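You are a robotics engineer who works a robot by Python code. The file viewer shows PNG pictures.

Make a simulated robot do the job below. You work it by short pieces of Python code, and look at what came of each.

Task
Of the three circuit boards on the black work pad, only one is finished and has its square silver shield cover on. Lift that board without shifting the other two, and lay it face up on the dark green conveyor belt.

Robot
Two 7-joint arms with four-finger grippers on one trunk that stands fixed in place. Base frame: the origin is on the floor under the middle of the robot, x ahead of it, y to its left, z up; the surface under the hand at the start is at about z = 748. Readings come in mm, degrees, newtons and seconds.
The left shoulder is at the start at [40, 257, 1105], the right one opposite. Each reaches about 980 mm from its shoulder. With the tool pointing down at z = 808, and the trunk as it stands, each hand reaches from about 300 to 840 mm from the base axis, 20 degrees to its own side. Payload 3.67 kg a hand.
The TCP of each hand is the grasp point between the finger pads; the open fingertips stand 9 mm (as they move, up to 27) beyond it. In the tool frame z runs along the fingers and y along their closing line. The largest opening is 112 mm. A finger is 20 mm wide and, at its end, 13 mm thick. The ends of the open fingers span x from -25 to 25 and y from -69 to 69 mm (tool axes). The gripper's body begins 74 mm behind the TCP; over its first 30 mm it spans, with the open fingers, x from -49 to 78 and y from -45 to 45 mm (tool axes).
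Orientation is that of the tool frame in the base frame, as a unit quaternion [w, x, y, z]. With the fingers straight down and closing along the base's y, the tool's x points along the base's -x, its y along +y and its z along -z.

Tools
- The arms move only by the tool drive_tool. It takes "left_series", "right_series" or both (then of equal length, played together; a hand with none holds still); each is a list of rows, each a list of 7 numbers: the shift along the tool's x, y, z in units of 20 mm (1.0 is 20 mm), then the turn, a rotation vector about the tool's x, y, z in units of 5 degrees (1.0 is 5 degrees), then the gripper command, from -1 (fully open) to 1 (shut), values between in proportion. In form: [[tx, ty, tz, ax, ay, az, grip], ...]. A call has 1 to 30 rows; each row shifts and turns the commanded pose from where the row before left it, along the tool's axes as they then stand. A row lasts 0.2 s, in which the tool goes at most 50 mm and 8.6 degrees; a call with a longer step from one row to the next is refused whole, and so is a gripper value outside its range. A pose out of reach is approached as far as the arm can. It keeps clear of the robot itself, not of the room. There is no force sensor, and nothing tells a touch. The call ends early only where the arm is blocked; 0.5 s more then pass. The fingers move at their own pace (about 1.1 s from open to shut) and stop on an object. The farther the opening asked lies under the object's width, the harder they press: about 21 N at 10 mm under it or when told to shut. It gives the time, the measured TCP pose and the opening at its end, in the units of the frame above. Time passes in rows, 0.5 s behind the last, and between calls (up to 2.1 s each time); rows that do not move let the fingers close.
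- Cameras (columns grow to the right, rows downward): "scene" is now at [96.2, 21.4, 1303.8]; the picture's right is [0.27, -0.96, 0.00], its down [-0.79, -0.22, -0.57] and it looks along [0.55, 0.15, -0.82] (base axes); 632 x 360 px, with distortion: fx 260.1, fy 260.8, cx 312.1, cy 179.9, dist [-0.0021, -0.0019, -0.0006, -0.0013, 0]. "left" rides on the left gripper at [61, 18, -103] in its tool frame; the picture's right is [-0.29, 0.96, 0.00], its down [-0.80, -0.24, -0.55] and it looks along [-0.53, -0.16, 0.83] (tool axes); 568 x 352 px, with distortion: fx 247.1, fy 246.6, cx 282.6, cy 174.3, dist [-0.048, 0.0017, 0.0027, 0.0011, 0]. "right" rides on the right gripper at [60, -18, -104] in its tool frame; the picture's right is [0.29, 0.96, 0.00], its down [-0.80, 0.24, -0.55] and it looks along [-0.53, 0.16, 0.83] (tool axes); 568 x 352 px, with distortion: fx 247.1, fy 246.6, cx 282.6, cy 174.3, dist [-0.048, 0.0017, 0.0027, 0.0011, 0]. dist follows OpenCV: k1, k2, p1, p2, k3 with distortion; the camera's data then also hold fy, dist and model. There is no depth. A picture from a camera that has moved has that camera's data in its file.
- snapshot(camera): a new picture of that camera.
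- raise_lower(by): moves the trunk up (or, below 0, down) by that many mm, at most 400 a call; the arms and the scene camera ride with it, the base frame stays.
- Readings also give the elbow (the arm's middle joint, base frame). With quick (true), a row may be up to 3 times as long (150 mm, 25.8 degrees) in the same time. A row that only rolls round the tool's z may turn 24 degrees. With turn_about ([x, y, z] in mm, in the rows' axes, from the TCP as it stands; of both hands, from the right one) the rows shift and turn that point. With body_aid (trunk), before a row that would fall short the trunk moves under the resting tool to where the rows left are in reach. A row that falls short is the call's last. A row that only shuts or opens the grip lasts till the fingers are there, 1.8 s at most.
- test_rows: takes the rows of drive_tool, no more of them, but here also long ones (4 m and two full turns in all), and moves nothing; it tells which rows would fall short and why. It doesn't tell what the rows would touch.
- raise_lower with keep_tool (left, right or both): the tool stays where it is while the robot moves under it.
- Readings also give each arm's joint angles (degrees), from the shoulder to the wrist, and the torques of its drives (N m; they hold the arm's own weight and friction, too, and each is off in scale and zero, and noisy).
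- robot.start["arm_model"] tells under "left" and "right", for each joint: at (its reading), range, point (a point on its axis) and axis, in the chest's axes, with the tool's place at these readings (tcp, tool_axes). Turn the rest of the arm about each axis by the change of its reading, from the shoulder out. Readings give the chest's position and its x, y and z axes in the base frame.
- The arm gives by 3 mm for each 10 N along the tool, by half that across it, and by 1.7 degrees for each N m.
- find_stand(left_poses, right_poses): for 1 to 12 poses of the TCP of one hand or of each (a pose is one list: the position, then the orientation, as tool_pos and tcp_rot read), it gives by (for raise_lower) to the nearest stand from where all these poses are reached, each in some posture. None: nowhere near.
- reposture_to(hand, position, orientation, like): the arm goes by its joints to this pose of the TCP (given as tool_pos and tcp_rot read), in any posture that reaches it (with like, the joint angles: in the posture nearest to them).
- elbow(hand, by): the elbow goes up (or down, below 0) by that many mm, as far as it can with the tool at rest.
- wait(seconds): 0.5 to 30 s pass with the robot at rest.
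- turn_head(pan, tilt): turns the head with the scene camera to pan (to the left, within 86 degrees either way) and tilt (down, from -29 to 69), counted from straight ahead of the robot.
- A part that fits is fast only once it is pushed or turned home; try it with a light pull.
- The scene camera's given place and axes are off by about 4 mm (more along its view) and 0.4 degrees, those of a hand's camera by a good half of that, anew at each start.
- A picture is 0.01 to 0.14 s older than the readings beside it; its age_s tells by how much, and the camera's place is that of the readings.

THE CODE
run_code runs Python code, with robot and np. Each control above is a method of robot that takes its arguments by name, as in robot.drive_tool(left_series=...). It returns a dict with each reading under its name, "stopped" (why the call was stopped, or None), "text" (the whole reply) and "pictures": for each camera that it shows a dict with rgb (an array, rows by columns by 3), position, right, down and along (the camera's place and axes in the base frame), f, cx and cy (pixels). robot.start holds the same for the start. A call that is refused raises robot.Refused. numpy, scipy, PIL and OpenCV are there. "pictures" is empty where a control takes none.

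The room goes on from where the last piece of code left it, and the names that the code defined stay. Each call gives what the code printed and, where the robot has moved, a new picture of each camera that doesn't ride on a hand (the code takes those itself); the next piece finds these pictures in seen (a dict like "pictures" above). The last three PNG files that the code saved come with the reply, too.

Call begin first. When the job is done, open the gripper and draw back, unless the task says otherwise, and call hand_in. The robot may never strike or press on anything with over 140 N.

Request:
begin()

```text
The code runs in /workdir/runs/start0.
clock: 0.0
left_tool_pos: [528.1, 488.5, 998.0]
left_tcp_rot: [-0.001, 0.001, 1.0, 0.001]
left_grip_width: 111.8
left_joint angles: [59.0, 70.3, -36.0, 96.8, 82.0, -115.1, 19.9]
left_joint torques: [18.89, 9.35, 12.33, 1.56, -0.11, -0.02, 0.0]
left_elbow: [169.2, 583.5, 1056.8]
right_tool_pos: [573.9, -112.1, 1002.1]
right_tcp_rot: [0.0, 0.0, 1.0, 0.0]
right_grip_width: 112.2
right_joint angles: [85.0, 32.7, -67.3, 93.8, -93.3, 110.0, -120.3]
right_joint torques: [28.18, 0.09, 13.17, 0.14, 0.25, -0.09, -0.05]
right_elbow: [351.3, -420.7, 1091.1]
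trunk travel left (down, up): [-225.0, 289.0]
chest position: [5.8, 1.4, 1104.4]
chest axes: [[1.0, 0.0, -0.0047], [0.0, 1.0, -0.0014], [0.0047, 0.0014, 1.0]]
head pan, tilt: [15.6, 55.0]
at 0 s; pictures: scene
```

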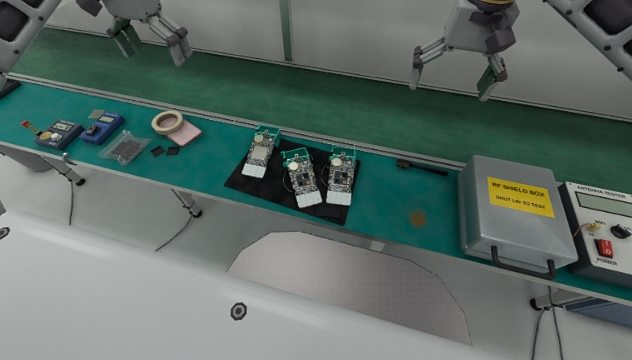

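```python
from PIL import Image
import cv2, json
print(robot.start.keys())
p=robot.start['pictures']['scene']
print({k:v for k,v in p.items() if k!='rgb'})
im=Image.fromarray(p['rgb']).crop((200,100,400,240)).resize((1200,840),Image.BICUBIC); im.save('crop.png')
for c in ['left','right']:
    r=robot.snapshot(camera=c)
    q=r['pictures'][c]
    print({k:v for k,v in q.items() if k!='rgb'})
    Image.fromarray(q['rgb']).resize((1136,704),Image.BICUBIC).save(c+'.png')
print(r['text'])
print(robot.start['arm_model'])
```

```text
dict_keys(['stopped', 'text', 'clock', 'left_tool_pos', 'left_tcp_rot', 'left_grip_width', 'left_joint angles', 'left_joint torques', 'left_elbow', 'right_tool_pos', 'right_tcp_rot', 'right_grip_width', 'right_joint angles', 'right_joint torques', 'right_elbow', 'trunk travel left (down, up)', 'chest position', 'chest axes', 'head pan, tilt', 'pictures', 'arm_model'])
{'position': array([  96.2,   21.4, 1303.8]), 'right': array([ 2.693e-01, -9.631e-01,  1.000e-04]), 'down': array([-0.792 , -0.2215, -0.5689]), 'along': array([ 0.5479,  0.1531, -0.8224]), 'f': 260.1, 'cx': 312.1, 'cy': 179.9, 'fy': 260.8, 'dist': array([-0.0021, -0.0019, -0.0006, -0.0013,  0.    ]), 'model': 'radial', 'age_s': 0.039}
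{'position': array([ 466.6,  506.4, 1100.6]), 'right': array([ 2.889e-01,  9.574e-01, -7.000e-04]), 'down': array([ 0.7967, -0.2399,  0.5547]), 'along': array([ 0.531 , -0.1608, -0.832 ]), 'f': 247.1, 'cx': 282.6, 'cy': 174.3, 'fy': 246.6, 'dist': array([-0.048 ,  0.0017,  0.0027,  0.0011,  0.    ]), 'model': 'radial', 'age_s': 0.049}
{'position': array([ 514.9, -129.6, 1105.8]), 'right': array([-2.876e-01,  9.577e-01,  4.000e-04]), 'down': array([0.797 , 0.2391, 0.5545]), 'along': array([ 0.531 ,  0.1598, -0.8321]), 'f': 247.1, 'cx': 282.6, 'cy': 174.3, 'fy': 246.6, 'dist': array([-0.048 ,  0.0017,  0.0027,  0.0011,  0.    ]), 'model': 'radial', 'age_s': 0.032}
taken
{'left': {'at': [59.04, 70.26, -36.02, 96.82, 82.01, -115.07, 19.92], 'range': [[-66.0, 170.0], [-23.0, 147.0], [-147.0, 147.0], [2.0, 144.0], [-164.0, 164.0], [-115.0, 115.0], [-172.0, 172.0]], 'point': [[34.9, 179.5, 1.3], [34.9, 255.0, 1.4], [65.5, 354.3, -16.6], [165.7, 579.5, -45.4], [286.8, 569.3, 5.7], [517.3, 485.2, 122.5], [517.7, 485.3, 67.5]], 'axis': [[0.0, -1.0, -0.0014], [0.5105, -0.0012, 0.8599], [-0.2904, -0.9415, 0.1711], [0.3543, -0.2719, -0.8947], [-0.8481, 0.3096, -0.4299], [-0.3409, -0.9401, -0.0046], [-0.0081, -0.002, 1.0]], 'slides': [False, False, False, False, False, False, False], 'tcp': [519.0, 485.7, -99.0], 'tool_axes': [[-1.0, 0.0002, -0.0081], [0.0002, 1.0, 0.002], [0.0081, 0.002, -1.0]]}, 'right': {'at': [84.98, 32.72, -67.29, 93.83, -93.28, 110.05, -120.35], 'range': [[-66.0, 170.0], [-23.0, 147.0], [-147.0, 147.0], [2.0, 144.0], [-164.0, 164.0], [-115.0, 115.0], [-172.0, 172.0]], 'point': [[34.9, -182.6, 0.8], [34.9, -258.1, 0.7], [123.3, -315.1, -6.7], [346.7, -422.9, -12.9], [435.2, -335.1, 30.1], [563.3, -115.1, 124.8], [563.8, -115.0, 69.8]], 'axis': [[0.0, -1.0, -0.0014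], [-0.0828, 0.0014, -0.9966], [0.8385, -0.5404, -0.0704], [-0.1316, -0.3261, 0.9361], [0.4717, 0.81, 0.3485], [-0.8629, 0.5053, -0.0064], [0.0086, 0.002, -1.0]], 'slides': [False, False, False, False, False, False, False], 'tcp': [565.2, -114.6, -96.7], 'tool_axes': [[-1.0, 0.0001, -0.0086], [0.0001, 1.0, 0.002], [0.0086, 0.002, -1.0]]}}
at 0 s; pictures: crop.png, left.png, right.png
```

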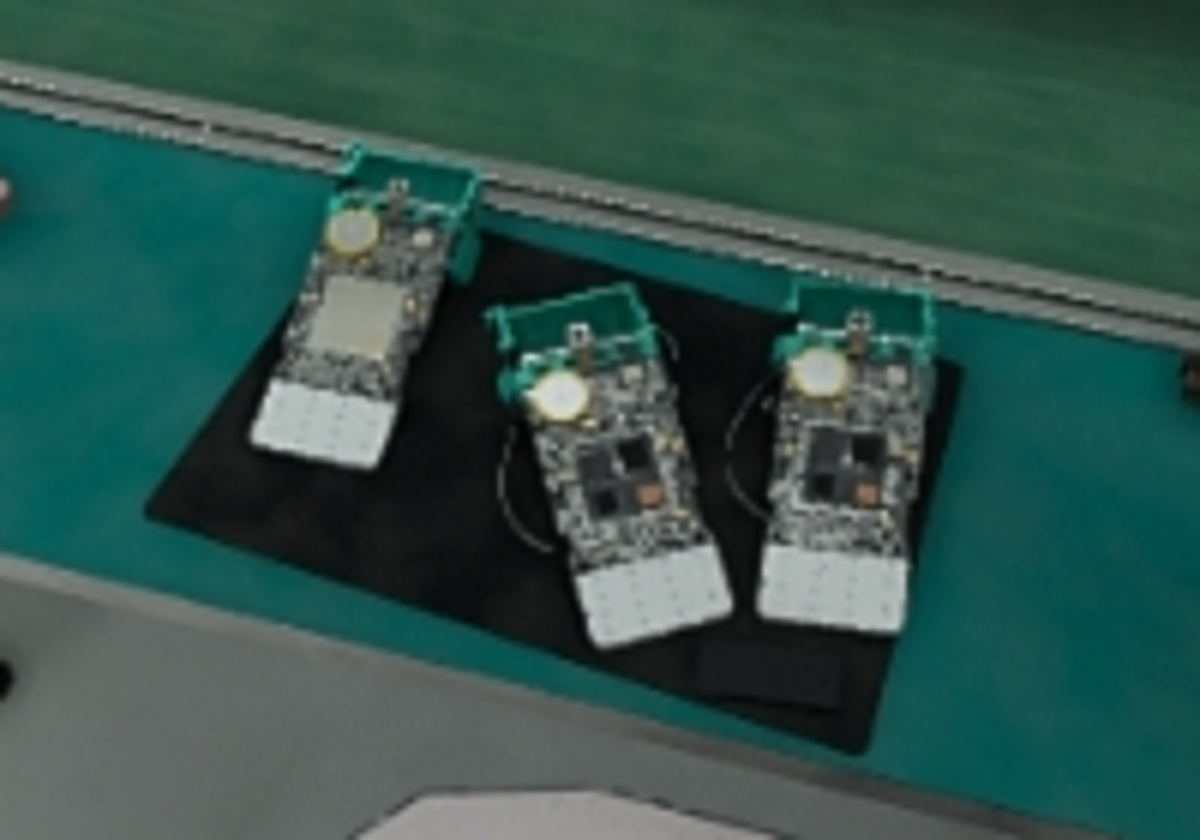

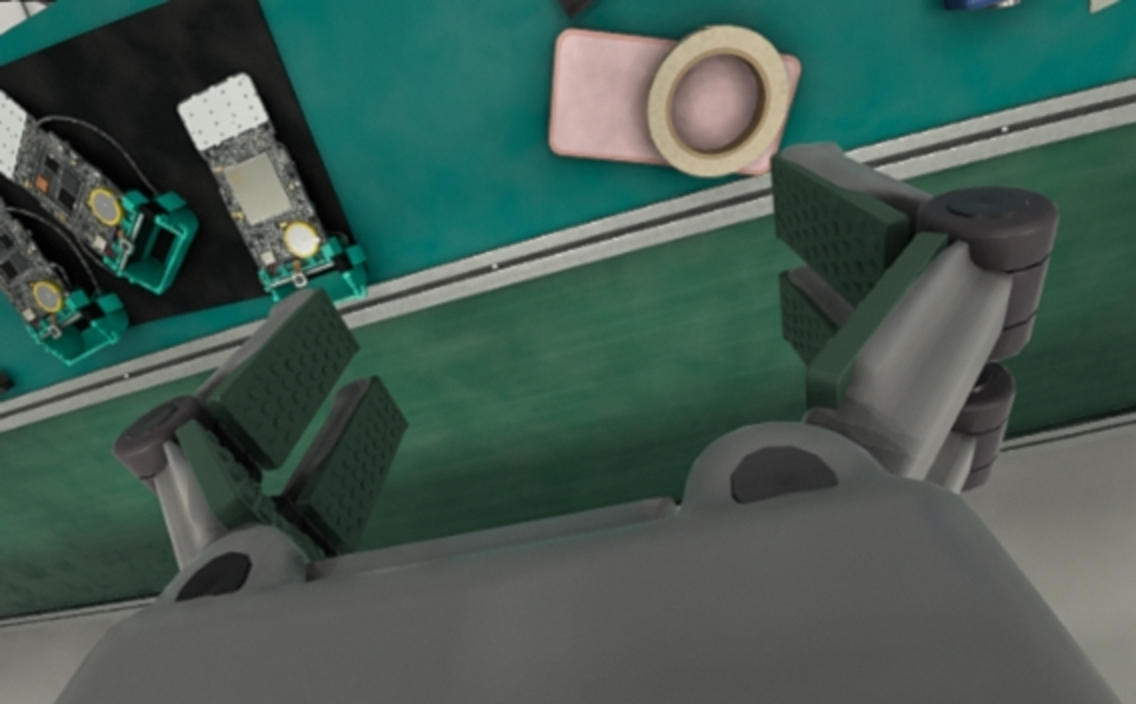

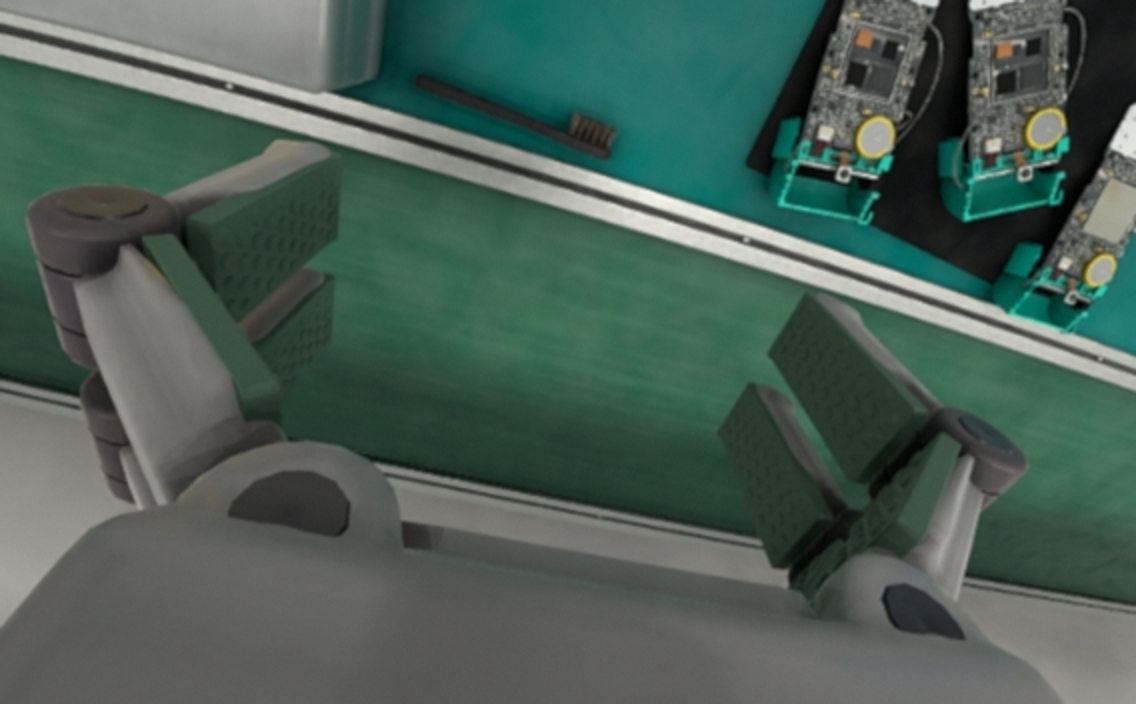

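```python
from scipy.spatial.transform import Rotation as Rot
def ray(p,u,v):
    K=np.array([[p['f'],0,p['cx']],[0,p['fy'],p['cy']],[0,0,1]])
    x,y=cv2.undistortPoints(np.array([[[u,v]]],float),K,np.array(p['dist'],float))[0,0]
    d=x*np.array(p['right'])+y*np.array(p['down'])+np.array(p['along'])
    return np.array(p['position'],float),d/np.linalg.norm(d)
def onz(p,u,v,z):
    o,d=ray(p,u,v); return o+d*(z-o[2])/d[2]
def tri(obs):
    A=np.zeros((3,3));b=np.zeros(3);rs=[]
    for p,u,v in obs:
        o,d=ray(p,u,v);M=np.eye(3)-np.outer(d,d);A+=M;b+=M@o;rs.append((o,M))
    X=np.linalg.solve(A,b)
    return X,[round(float(np.linalg.norm(M@(X-o))),1) for o,M in rs]
def proj(p,X):
    X=np.atleast_2d(np.array(X,float))-np.array(p['position'])
    C=np.stack([X@np.array(p['right']),X@np.array(p['down']),X@np.array(p['along'])],1)
    K=np.array([[p['f'],0,p['cx']],[0,p['fy'],p['cy']],[0,0,1]])
    return cv2.projectPoints(C,np.zeros(3),np.zeros(3),K,np.array(p['dist'],float))[0][:,0]
np.set_printoptions(precision=1,suppress=True)
S0=robot.start['pictures']['scene']
L0=robot.snapshot(camera='left')['pictures']['left']
R0=robot.snapshot(camera='right')['pictures']['right']
def sc(u,v): return (S0,200+(u+.5)/6-.5,100+(v+.5)/6-.5)
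def h(P,u,v): return (P,(u+.5)/2-.5,(v+.5)/2-.5)
print('coin',tri([sc(353,231),h(L0,301,240),h(R0,1099,269)]))
print('shield',tri([sc(358,316),h(L0,257,189)]))
print('white L',tri([sc(247,441),h(L0,246,72)]))
print('white R',tri([sc(378,470),h(L0,178,106)]))
print('coin2',tri([sc(559,396),h(L0,105,207),h(R0,1045,129)]))
print('coin3',tri([sc(819,372),h(L0,47,296),h(R0,876,136)]))
for uv in [(146,514),(865,752),(962,370),(485,232)]:
    print('pad',onz(*sc(*uv),750))
for uv in [(300,113),(300,60),(300,135),(450,166),(450,95),(200,107),(200,43)]:
    print('belt',uv,onz(S0,*uv,750))
```

```text
coin (array([534.5, 296. , 782. ]), [2.8, 3.7, 2.1])
shield (array([494.1, 280.9, 774.1]), [3.0, 3.0])
white L (array([428.6, 307.9, 758.2]), [1.9, 1.9])
white R (array([430.9, 249.3, 754.8]), [2.7, 2.7])
coin2 (array([470.3, 177. , 781.6]), [2.5, 3.3, 1.8])
coin3 (array([510.9,  74.2, 781.1]), [4.0, 4.2, 1.6])
pad [388.6 336.6 750. ]
pad [363.2  19.9 750. ]
pad [559.6  15.6 750. ]
pad [581.8 252.8 750. ]
belt (300, 113) [700.7 229.8 750. ]
belt (300, 60) [984.1 317.  750. ]
belt (300, 135) [609.6 201.8 750. ]
belt (450, 166) [ 608.9 -221.3  750. ]
belt (450, 95) [ 921.6 -228.   750. ]
belt (200, 107) [641.2 546.6 750. ]
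belt (200, 43) [991.7 743.8 750. ]
at 0 s; pictures: none, as the robot has not moved
```

```python
state={'r':robot.start}
def Rq(q): return Rot.from_quat([q[1],q[2],q[3],q[0]])
def qR(R):
    q=R.as_quat(); return [q[3],q[0],q[1],q[2]]
def pose(hand='left'):
    r=state['r']; return np.array(r[hand+'_tool_pos'],float),Rq(r[hand+'_tcp_rot'])
RD=Rot.from_matrix(np.diag([-1.,1,-1]))
def Rdown(yaw=0,pitch=0): return Rot.from_euler('z',yaw,degrees=True)*Rot.from_euler('y',pitch,degrees=True)*RD
def mkrows(p0,R0,p1,R1,g,step=30,astep=6):
    p1=np.array(p1,float)
    rv=(R0.inv()*R1).as_rotvec()
    n=int(max(1,np.ceil(np.linalg.norm(p1-p0)/step),np.ceil(np.degrees(np.linalg.norm(rv))/astep)))
    rows=[];R=R0
    for i in range(n):
        t=R.inv().apply((p1-p0)/n)/20
        rows.append([*map(float,t),*map(float,np.degrees(rv/n)/5),float(g)])
        R=R*Rot.from_rotvec(rv/n)
    return rows
def rep(r,hand='left'):
    state['r']=r
    p,R=pose(hand)
    e=(R*RD.inv()).as_euler('ZYX',degrees=True)
    print('t',r['clock'],'stop',r['stopped'],'pos',p,'ypr',e,'w',r[hand+'_grip_width'],'j',r[hand+'_joint angles'],'tq',r[hand+'_joint torques'])
def move(p1,R1,g,step=30,astep=6,test=False,hand='left'):
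    p0,R0_=pose(hand)
    rows=mkrows(p0,R0_,p1,R1,g,step,astep)
    if test:
        print(robot.test_rows(**{hand+'_series':rows})['text']);return
    r=robot.drive_tool(**{hand+'_series':rows}); rep(r,hand); return r
def snap(c='left',name=None,k=2):
    q=robot.snapshot(camera=c)['pictures'][c]
    if name: Image.fromarray(q['rgb']).resize((q['rgb'].shape[1]*k,q['rgb'].shape[0]*k),Image.BICUBIC).save(name)
    return q
move([470,290,900],Rdown(0),-1,test=True)
move([490,282,765],Rdown(8),-1,test=True)
move([740,282,765],Rdown(8),-1,test=True)
```

```text
every row is in reach
every row is in reach
every row is in reach
at 0 s; pictures: scene
```

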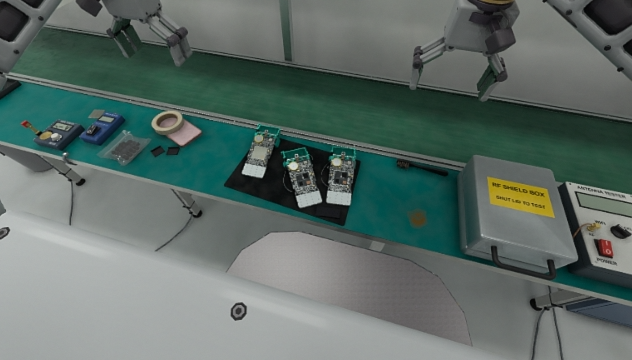

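```python
move([470,290,900],Rdown(0),-1)
L1=snap('left','l1.png')
move([490,290,850],Rdown(0),-1)
L2=snap('left','l2.png')
```

```text
t 2.9 stop None pos [469.  289.6 901.5] ypr [-0.1  0.1 -0. ] w 111.8 j [53.1, 64.3, -46.1, 121.3, 81.8, -106.0, 49.9] tq [18.17, 6.74, 12.13, 2.42, -0.12, -0.11, -0.01]
t 3.7 stop None pos [489.9 289.5 848.1] ypr [-0.   0.3 -0.1] w 111.8 j [49.8, 62.2, -49.2, 117.1, 76.0, -101.4, 47.0] tq [18.55, 7.22, 12.2, 3.12, -0.16, 0.08, 0.06]
at 4 s; pictures: scene, l1.png, l2.png
```

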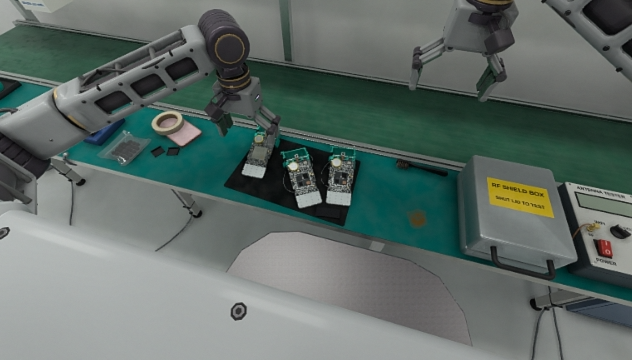

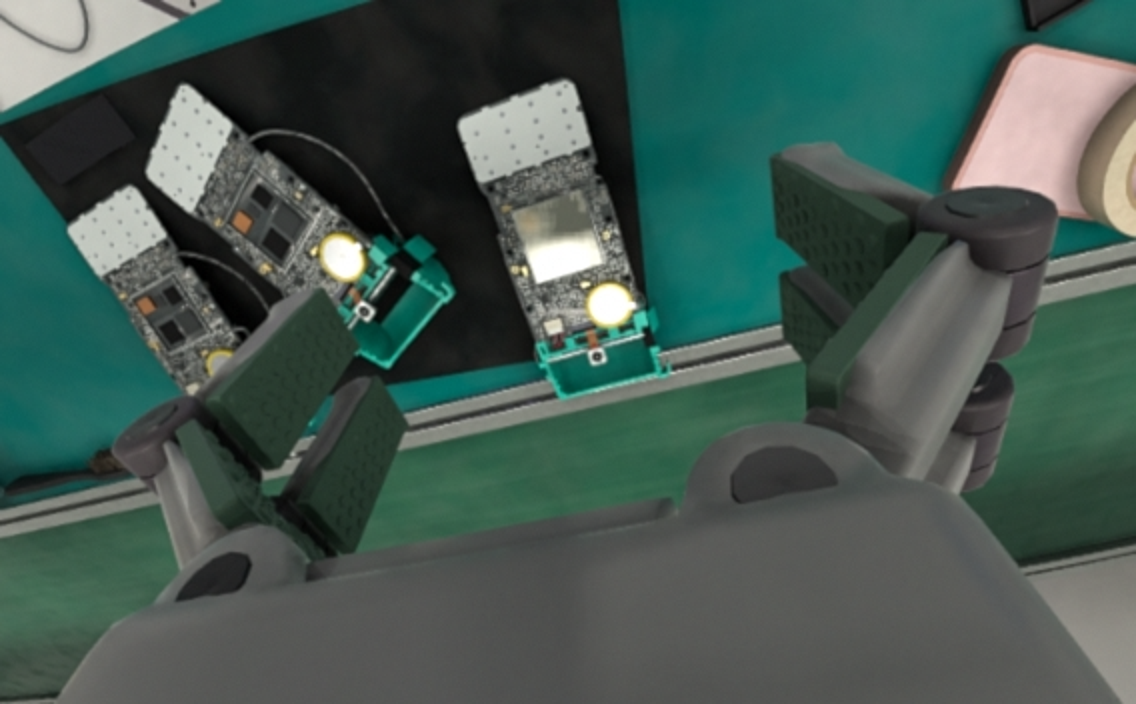

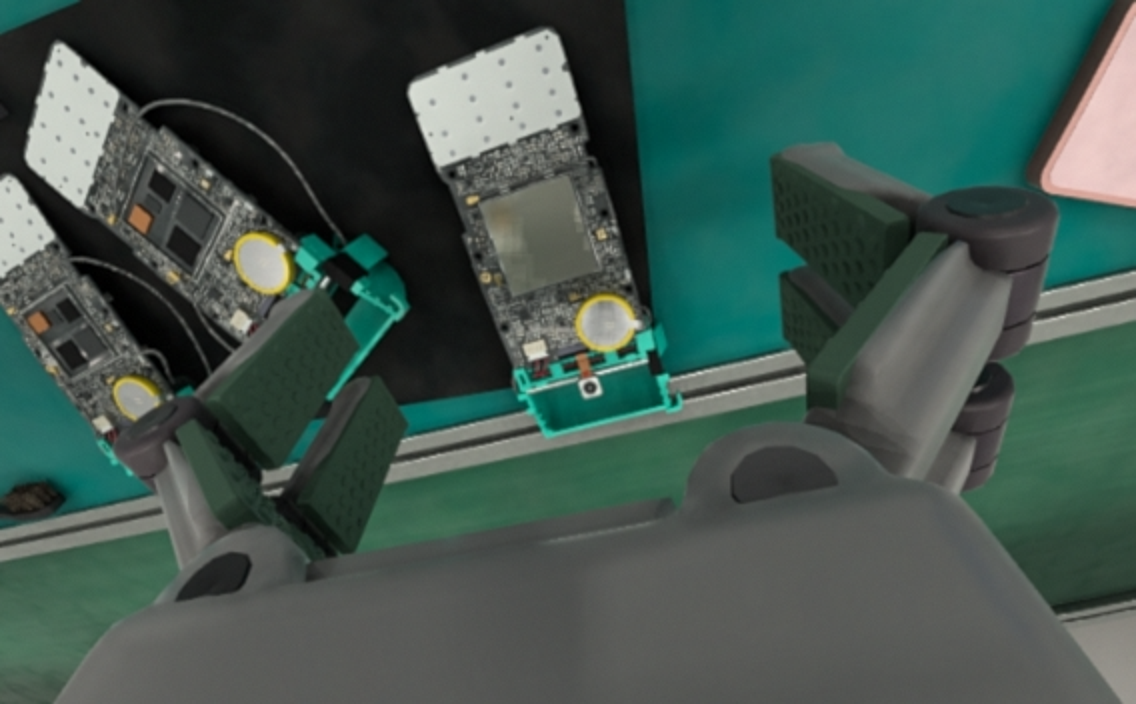

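```python
move([520,220,860],Rdown(0),-1)
L3=snap('left','l3.png')
move([520,370,860],Rdown(0),-1)
L4=snap('left','l4.png')
move([490,340,850],Rdown(-75,-20),-1,test=True)
```

```text
t 5.4 stop None pos [520.4 219.2 863. ] ypr [-0.  -0.3  0.1] w 111.8 j [58.2, 50.4, -55.6, 111.8, 74.0, -104.8, 53.1] tq [21.72, 4.45, 12.22, 3.05, -0.1, 0.03, -0.04]
t 7.2 stop None pos [520.4 370.9 862.2] ypr [-0.  -0.3  0.1] w 111.8 j [54.3, 68.8, -51.6, 109.5, 79.7, -97.9, 35.7] tq [19.03, 7.79, 12.76, 2.68, -0.08, -0.17, 0.09]
every row is in reach
at 7 s; pictures: scene, l3.png, l4.png
```

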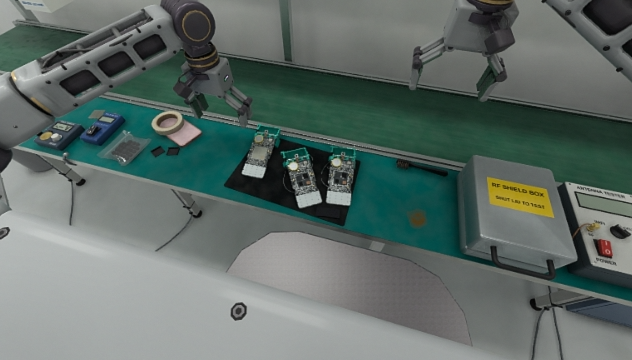

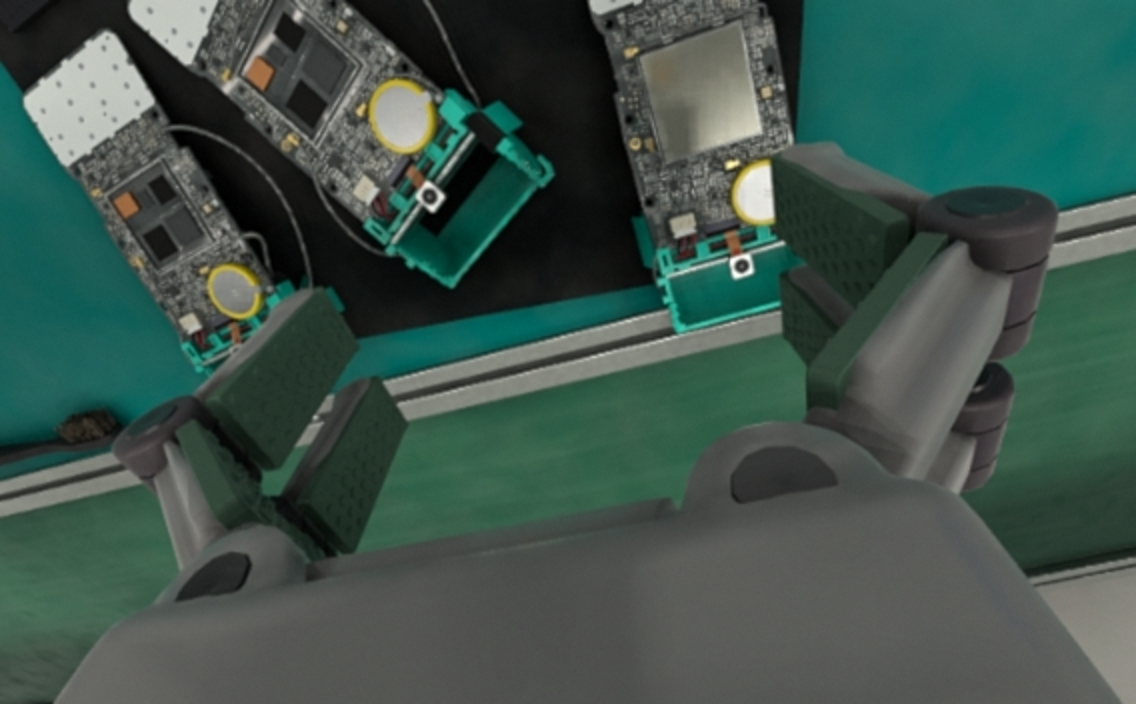

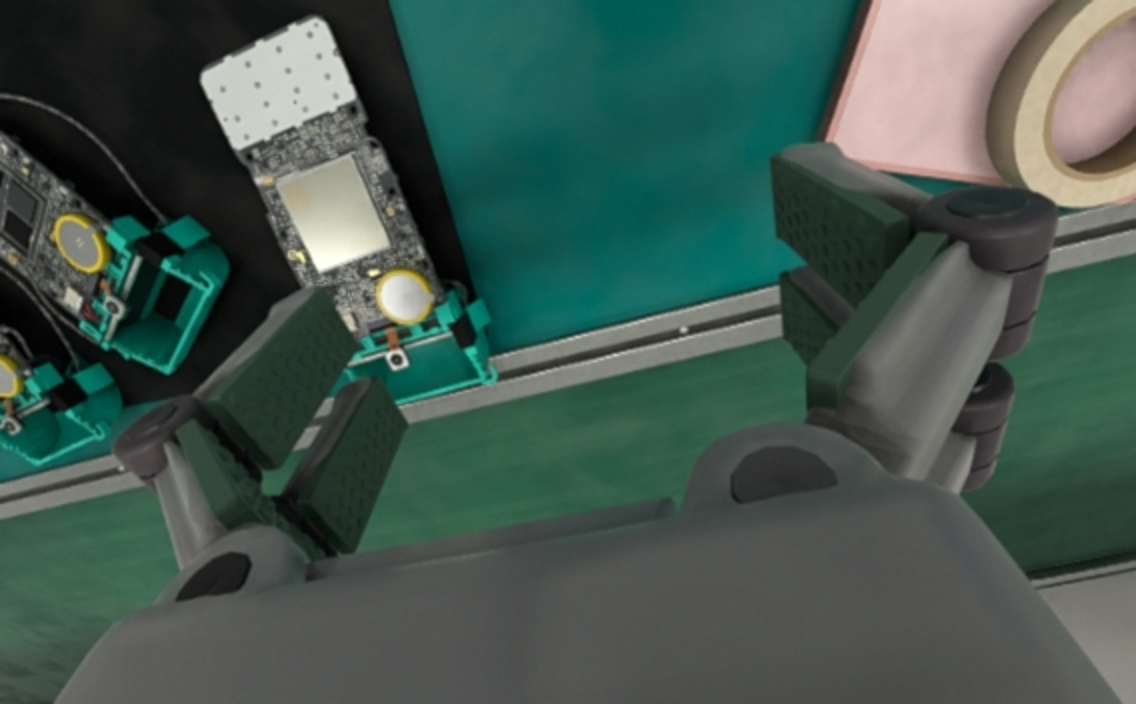

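```python
move([490,375,835],Rdown(-80,-32),-1,test=True)
move([490,375,835],Rdown(-80,-32),-1)
L5=snap('left','l5.png')
```

```text
every row is in reach
t 10.7 stop None pos [490.5 374.5 833.7] ypr [-79.9 -32.5  -0.4] w 111.8 j [38.4, 86.1, -48.0, 108.4, 113.9, -66.9, -66.9] tq [14.68, 13.39, 13.28, 1.57, 0.57, 0.22, -0.02]
at 11 s; pictures: scene, l5.png
```

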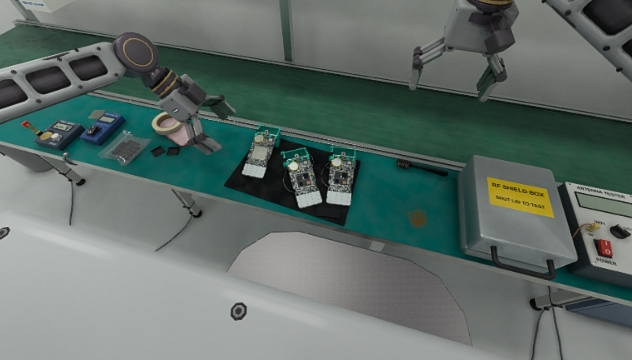

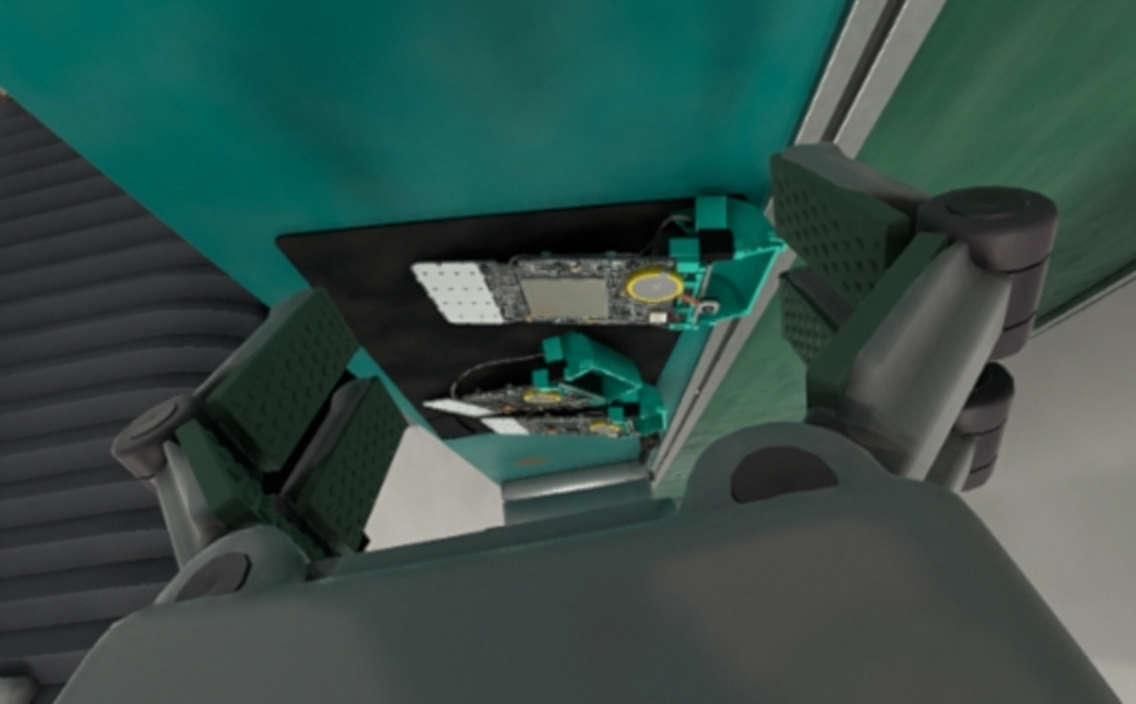

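```python
a=L5['rgb'][85:185,190:410].astype(float)/255
Image.fromarray((a**0.6*255).astype('uint8')).rotate(180).resize((1320,600),Image.BICUBIC).save('side.png')
F={
'coin':[h(L1,610,304),h(L2,605,322),h(L4,404,296),h(L5,655,286)],
'cam':[h(L1,597,356),h(L2,589,387),h(L3,741,265),h(L4,397,359),h(L5,709,307)],
'sh_nr':[h(L1,513,211),h(L2,480,201),h(L3,640,55),h(L4,277,180),h(L5,532,318)],
'sh_nl':[h(L1,581,189),h(L2,569,175),h(L3,742,21),h(L4,353,154),h(L5,520,279)],
'sh_fl':[h(L1,603,261),h(L2,599,268),h(L3,762,133),h(L4,390,245),h(L5,606,279)],
'sh_fr':[h(L1,536,283),h(L2,512,296),h(L3,668,163),h(L4,320,271),h(L5,608,318)],
'w_nl':[h(L1,572,77),h(L2,552,25),h(L4,322,13),h(L5,410,263)],
'w_nr':[h(L1,456,121),h(L2,406,85),h(L4,198,73),h(L5,450,323)],
'w_fl':[h(L1,592,144),h(L2,581,115),h(L4,357,97),h(L5,479,264)],
'w_fr':[h(L1,479,184),h(L2,438,168),h(L4,236,151),h(L5,503,323)],
'conn':[h(L1,554,327),h(L2,536,350),h(L3,683,224),h(L5,658,317)],
'teal_fl':[h(L1,668,370),h(L2,679,404),h(L4,495,378),h(L5,783,243)],
'teal_fr':[h(L1,559,397),h(L2,547,436),h(L3,678,332),h(L5,749,315)],
}
P={}
for k,o in F.items():
    P[k],e=tri(o);print(k,P[k],e)
print('padcorner',tri([h(L5,276,238),sc(146,514)]), onz(*h(L5,276,238),750))
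print('rail screw',tri([h(L4,683,330),h(L0,494,266)]))
```

```text
coin [531.8 294.1 777.6] [0.8, 0.6, 0.8, 0.1]
cam [556.6 280.1 785. ] [0.9, 0.4, 0.5, 0.8, 0.3]
sh_nr [474.  260.  763.6] [0.7, 0.6, 0.9, 0.7, 0.7]
sh_nl [474.  295.7 763.3] [0.3, 0.3, 0.2, 1.0, 0.6]
sh_fl [510.9 296.6 771.3] [1.1, 0.7, 0.6, 1.0, 0.3]
sh_fr [512.3 260.5 771.6] [0.7, 0.7, 0.3, 1.0, 0.4]
w_nl [426.3 304.3 750.6] [1.0, 0.9, 0.9, 0.3]
w_nr [428.2 247.2 751.9] [0.2, 0.3, 0.7, 0.4]
w_fl [456.5 305.6 758.2] [0.9, 0.7, 0.5, 0.8]
w_fr [458.  248.1 758.2] [0.1, 0.1, 1.1, 1.0]
conn [536.6 262.  776.7] [0.6, 0.2, 0.8, 0.2]
teal_fl [581.8 315.7 779.7] [1.2, 0.6, 1.5, 0.3]
teal_fr [584.4 251.1 778.1] [1.4, 0.6, 0.5, 1.2]
padcorner (array([385.7, 336.4, 752.4]), [2.0, 2.0]) [382.3 335.1 750. ]
rail screw (array([601.4, 407.5, 750.4]), [0.9, 0.9])
at 11 s; pictures: side.png
```

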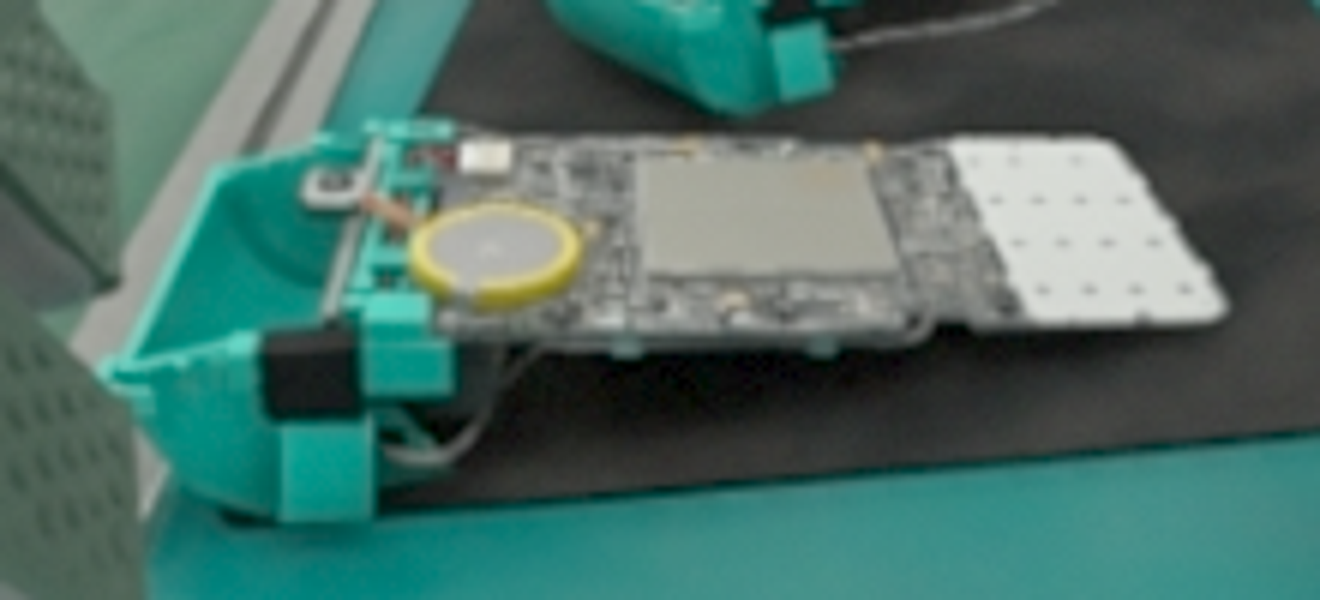

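```python
print('mid teal corner',tri([h(L1,453,291),h(L2,407,307),h(L3,552,173),h(L5,640,385)]))
print('mid teal block',tri([h(L1,419,235),h(L2,367,235),h(L3,503,100),h(L4,188,216),h(L5,543,340)]))
print('own teal top block near',tri([h(L2,660,325),h(L4,452,292),h(L5,670,240)]))
print('own teal low block near',tri([h(L4,483,298),h(L5,696,197)]))
print('own teal right near', tri([h(L2,513,370),h(L3,652,252),h(L5,670,328)]))
move([500,279,860],Rdown(2),-1)
G={}
G[112]=snap('left')
def grip(g,n=1):
    r=robot.drive_tool(left_series=[[0,0,0,0,0,0,g]]*n);rep(r);return r
def gw(w): return 1-2*w/112
grip(gw(80)); G[80]=snap('left','g80.png',2)
grip(gw(56)); G[56]=snap('left','g56.png',2)
Gpose=pose()
grip(gw(80))
```

```text
mid teal corner (array([505.5, 221.2, 788.3]), [8.5, 7.9, 6.3, 21.8])
mid teal block (array([475.3, 205.1, 751.6]), [0.4, 0.1, 0.2, 1.1, 0.6])
own teal top block near (array([539.9, 314. , 771.4]), [3.0, 2.3, 2.8])
own teal low block near (array([554.4, 316.9, 751.4]), [0.8, 0.8])
own teal right near (array([544.1, 248. , 776.9]), [1.1, 0.8, 0.5])
t 14.3 stop None pos [498.7 278.1 858.2] ypr [ 2.3 -0.   0.2] w 111.8 j [55.1, 60.5, -53.4, 115.8, 76.8, -101.8, 50.8] tq [19.17, 6.41, 12.28, 3.66, 0.0, 0.11, 0.03]
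t 15.0 stop None pos [498.7 278.5 858.6] ypr [ 2.3 -0.   0.2] w 80.1 j [55.1, 60.6, -53.4, 115.8, 76.9, -101.8, 50.7] tq [19.04, 6.86, 12.16, 3.25, -0.09, 0.03, -0.04]
t 15.8 stop None pos [499.  278.4 858.4] ypr [2.3 0.1 0.2] w 55.8 j [55.1, 60.5, -53.4, 115.7, 76.9, -101.8, 50.7] tq [19.25, 5.13, 12.47, 2.9, -0.02, 0.01, 0.09]
t 16.6 stop None pos [499.6 280.1 859. ] ypr [ 2.3 -0.1  0.1] w 79.9 j [55.0, 60.6, -53.3, 115.8, 76.9, -101.7, 50.6] tq [19.72, 5.23, 12.12, 3.05, 0.03, -0.07, 0.04]
at 17 s; pictures: scene, g80.png, g56.png
```

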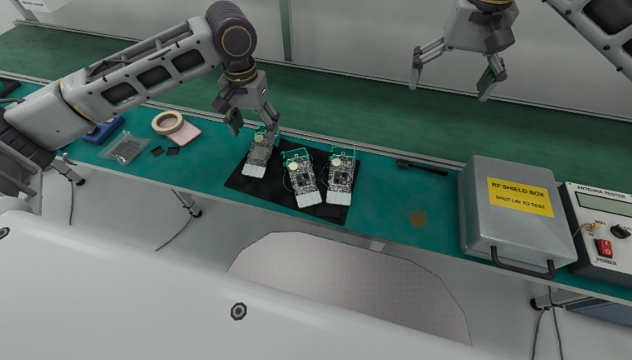

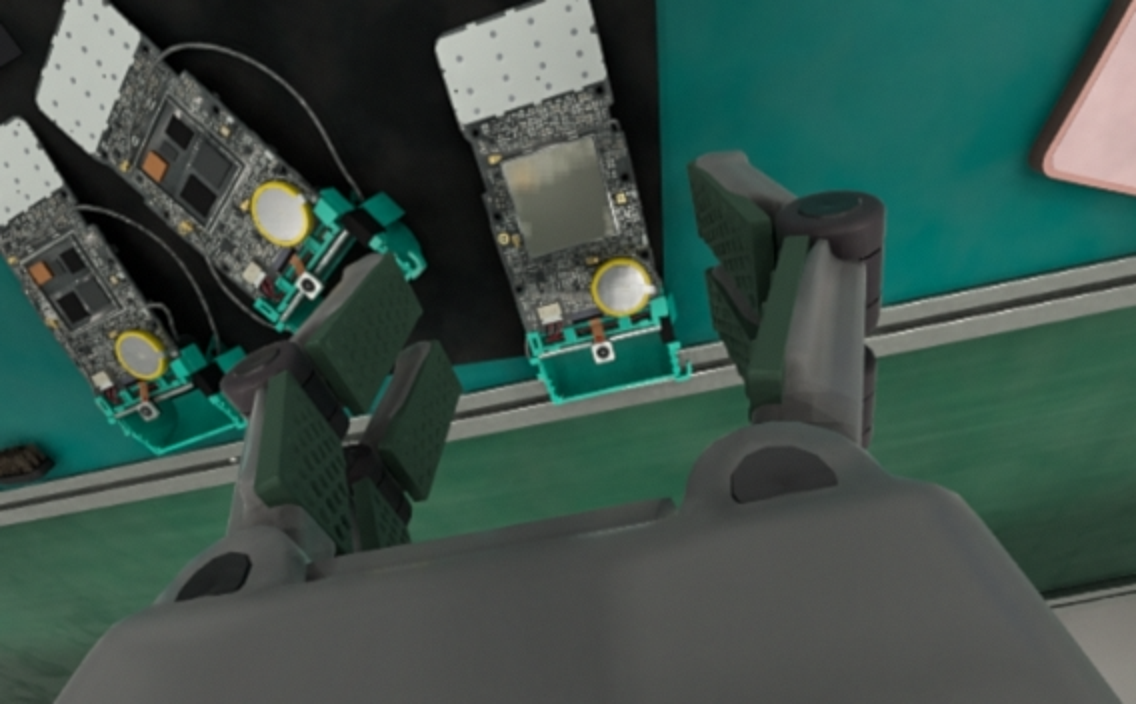

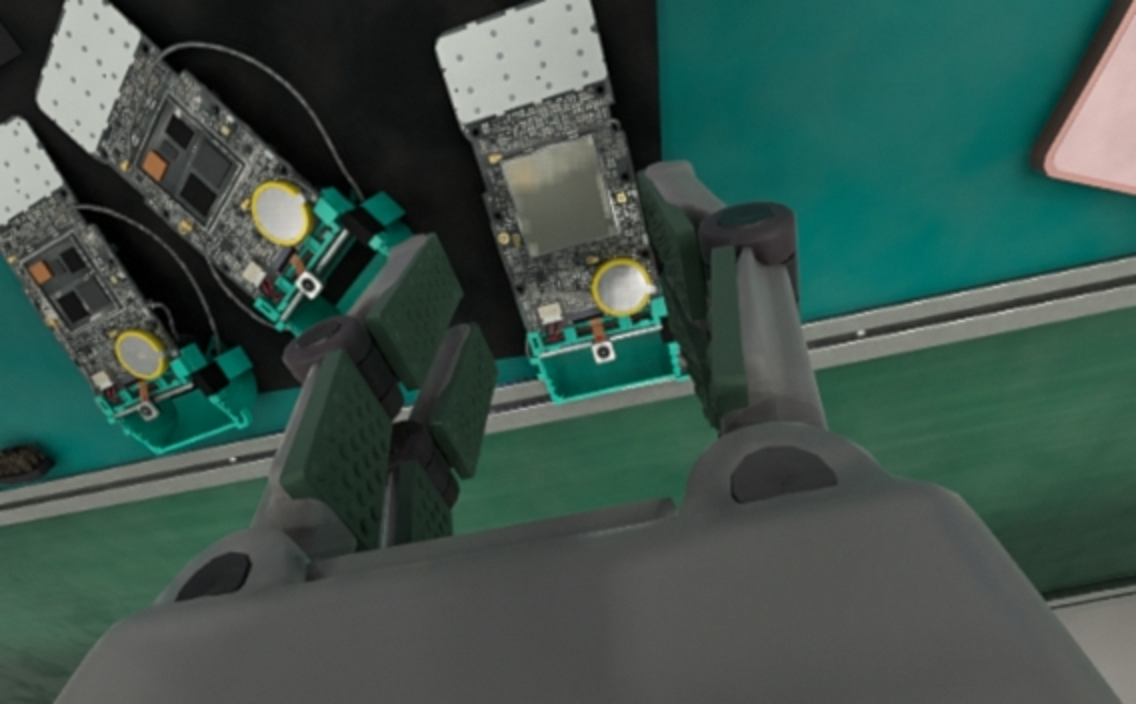

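```python
camT={'position':np.array([61,18,-103.]),'right':None}
pg,Rg=Gpose
q=G[56]
camT={**q,'position':Rg.inv().apply(q['position']-pg),'right':Rg.inv().apply(q['right']),'down':Rg.inv().apply(q['down']),'along':Rg.inv().apply(q['along'])}
print(camT['position'])
def ony(p,u,v,y):
    o,d=ray(p,u,v); return o+d*(y-o[1])/d[1]
for w,pts in [(111.8,[(325,289),(358,345),(379,377),(408,423)]),(80.1,[(394,254),(421,311),(438,340),(461,391)]),(55.8,[(437,235),(463,293),(477,324),(498,372)])]:
    print(w,[ony(*h(camT,*uv),-w/2) for uv in pts])
print('mid teal corner',tri([h(L1,453,291),h(L2,407,307),h(L3,552,173),h(G[80],425,265)]))
print('mid teal block2',tri([h(L1,435,251),h(L2,387,255),h(L3,522,121),h(G[80],404,213)]))
# overlay planned finger tips
def overlay(q,pts,name,k=3):
    im=cv2.resize(q['rgb'],None,fx=k,fy=k,interpolation=cv2.INTER_CUBIC)
    for poly in pts:
        uv=(proj(q,poly)+.5)*k-.5
        cv2.polylines(im,[np.round(uv).astype(np.int32)],True,(255,0,0),1)
    Image.fromarray(im).save(name)
# rectified top view on board plane
def ortho(q,zf,x0=400,x1=610,y0=170,y1=340,s=5):
    xs=np.arange(x1,x0,-1/s);ys=np.arange(y1,y0,-1/s)
    X,Y=np.meshgrid(xs,ys,indexing='ij')
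    uv=proj(q,np.stack([X.ravel(),Y.ravel(),zf(X.ravel())],1)).reshape(*X.shape,2).astype(np.float32)
    im=cv2.remap(q['rgb'],uv[...,0],uv[...,1],cv2.INTER_CUBIC)
    im=((im/255.)**.7*255).astype('uint8')
    for x in range(x0,x1,10):
        cv2.putText(im,str(x),(0,int((x1-x)*s)+4),0,.4,(255,255,0)); cv2.line(im,(30,int((x1-x)*s)),(45,int((x1-x)*s)),(255,255,0))
    for y in range(y0,y1,10):
        cv2.putText(im,str(y),(int((y1-y)*s)-12,12),0,.4,(255,255,0)); cv2.line(im,(int((y1-y)*s),15),(int((y1-y)*s),30),(255,255,0))
    return im
zf=lambda x:751+(x-427)*0.21
Image.fromarray(ortho(L2,zf)).save('o.png')
```

```text
[  59.4   17.3 -103.6]
111.8 [array([ 24.3, -55.9,   5.5]), array([  7.4, -55.9,   4.7]), array([ -3.9, -55.9,   5. ]), array([-21.6, -55.9,   4.9])]
80.1 [array([ 24.3, -40. ,  16.2]), array([  7.4, -40. ,  14.7]), array([ -3.2, -40. ,  15.7]), array([-20.8, -40. ,  13.3])]
55.8 [array([ 25.1, -27.9,  18.4]), array([  7.8, -27.9,  17.8]), array([ -2.4, -27.9,  17.5]), array([-19.4, -27.9,  16.4])]
mid teal corner (array([503. , 217.3, 773.7]), [0.9, 0.2, 0.0, 0.6])
mid teal block2 (array([484.9, 210.5, 755. ]), [0.6, 0.4, 0.6, 0.6])
at 17 s; pictures: o.png
```

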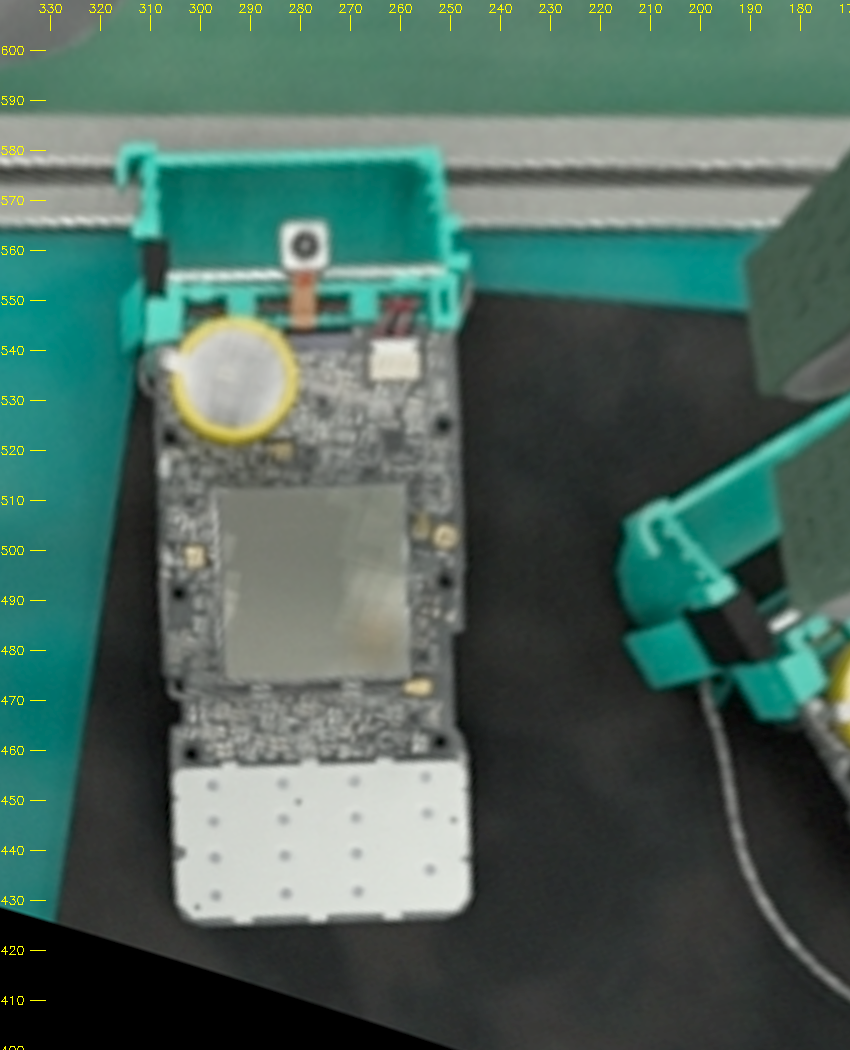

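```python
grip(gw(74))
move([507,278,810],Rdown(1.8),gw(74),step=15)
r=robot.wait(seconds=0.5);rep(r)
L6=snap('left','l6.png')
Image.fromarray(ortho(L6,zf)).save('o.png')
```

```text
t 17.4 stop None pos [499.9 279.7 858.8] ypr [ 2.2 -0.   0.1] w 73.9 j [55.0, 60.5, -53.3, 115.6, 77.0, -101.7, 50.6] tq [19.99, 6.75, 12.5, 2.26, -0.16, -0.08, -0.08]
t 18.7 stop None pos [508.2 277.4 809. ] ypr [ 1.8 -0.1  0.3] w 73.9 j [51.4, 59.4, -55.7, 113.4, 72.3, -97.0, 48.9] tq [19.39, 7.05, 12.24, 4.17, -0.16, 0.04, -0.1]
t 19.2 stop None pos [508.  276.3 810.5] ypr [ 2.1 -0.   0.2] w 73.9 j [51.5, 59.3, -55.7, 113.3, 72.5, -97.2, 49.0] tq [19.78, 6.9, 11.92, 4.39, -0.04, 0.02, 0.04]
at 19 s; pictures: scene, l6.png, o.png
```

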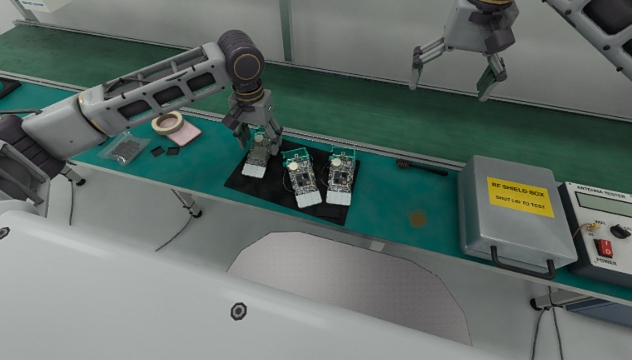

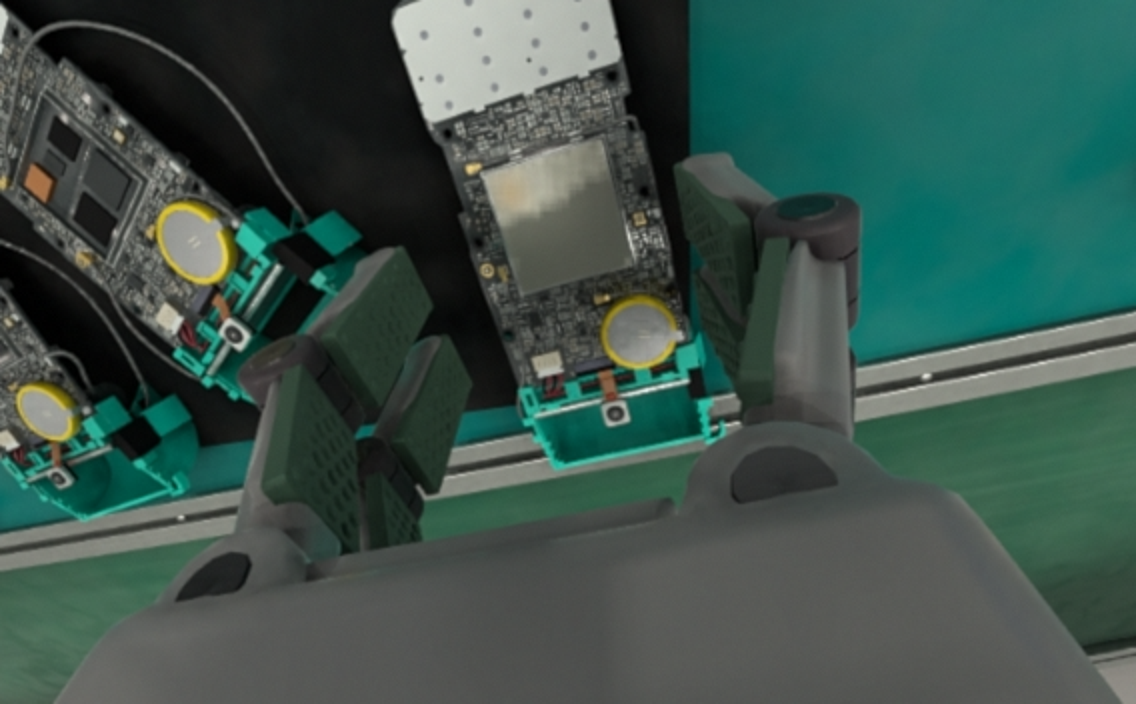

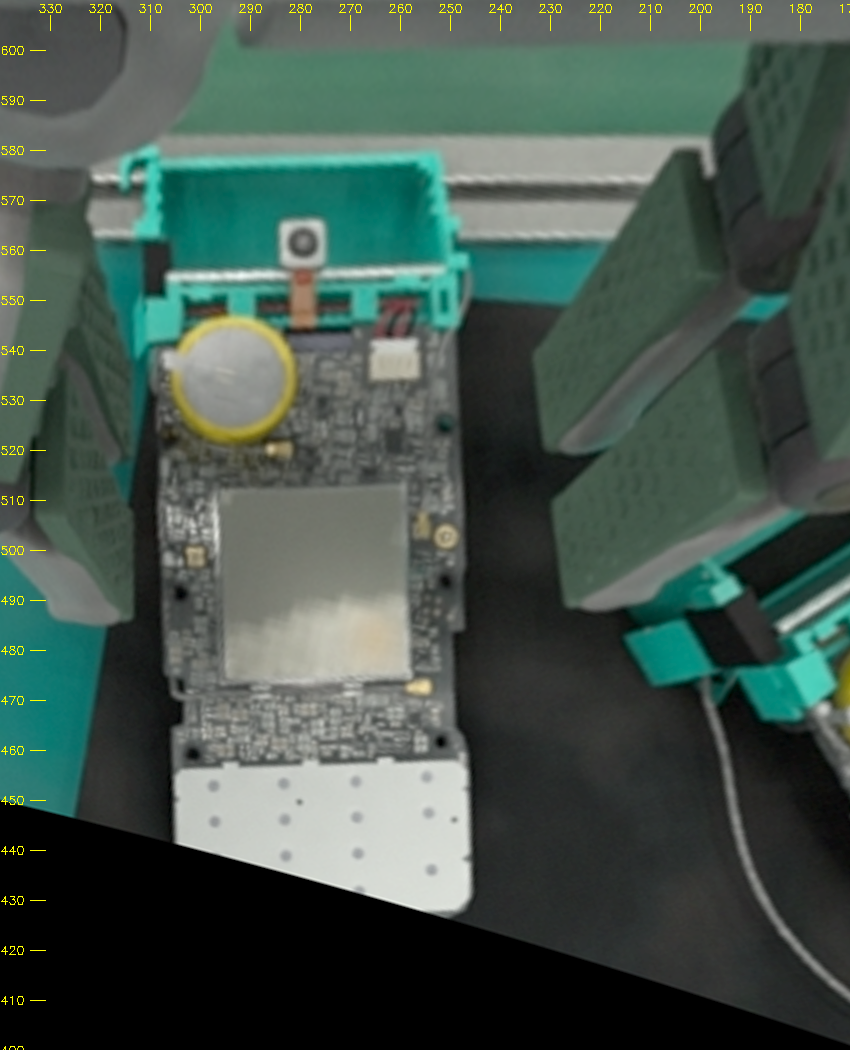

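```python
move([507.5,278,790],Rdown(1.8),gw(74),step=8)
move([507.5,278,777.5],Rdown(1.8),gw(74),step=5)
r=robot.wait(seconds=0.5);rep(r)
L7=snap('left','l7.png')
Image.fromarray(ortho(L7,zf)).save('o.png')
```

```text
t 20.3 stop None pos [507.7 279.2 789. ] ypr [ 2.1 -0.   0.2] w 73.9 j [51.3, 59.9, -58.1, 112.7, 71.7, -94.5, 48.7] tq [19.21, 6.75, 12.2, 4.35, -0.02, 0.0, -0.11]
t 21.6 stop None pos [507.4 278.5 777.4] ypr [ 1.5 -0.1 -0.2] w 73.9 j [50.3, 59.9, -58.4, 112.3, 71.1, -92.9, 47.9] tq [19.46, 6.91, 12.84, 3.91, -0.01, -0.03, -0.15]
t 22.1 stop None pos [507.3 278.6 777.6] ypr [ 1.5 -0.1 -0.2] w 73.9 j [50.3, 59.9, -58.4, 112.4, 71.1, -92.9, 47.9] tq [18.72, 6.85, 12.57, 4.29, -0.04, -0.03, 0.01]
at 22 s; pictures: scene, l7.png, o.png
```

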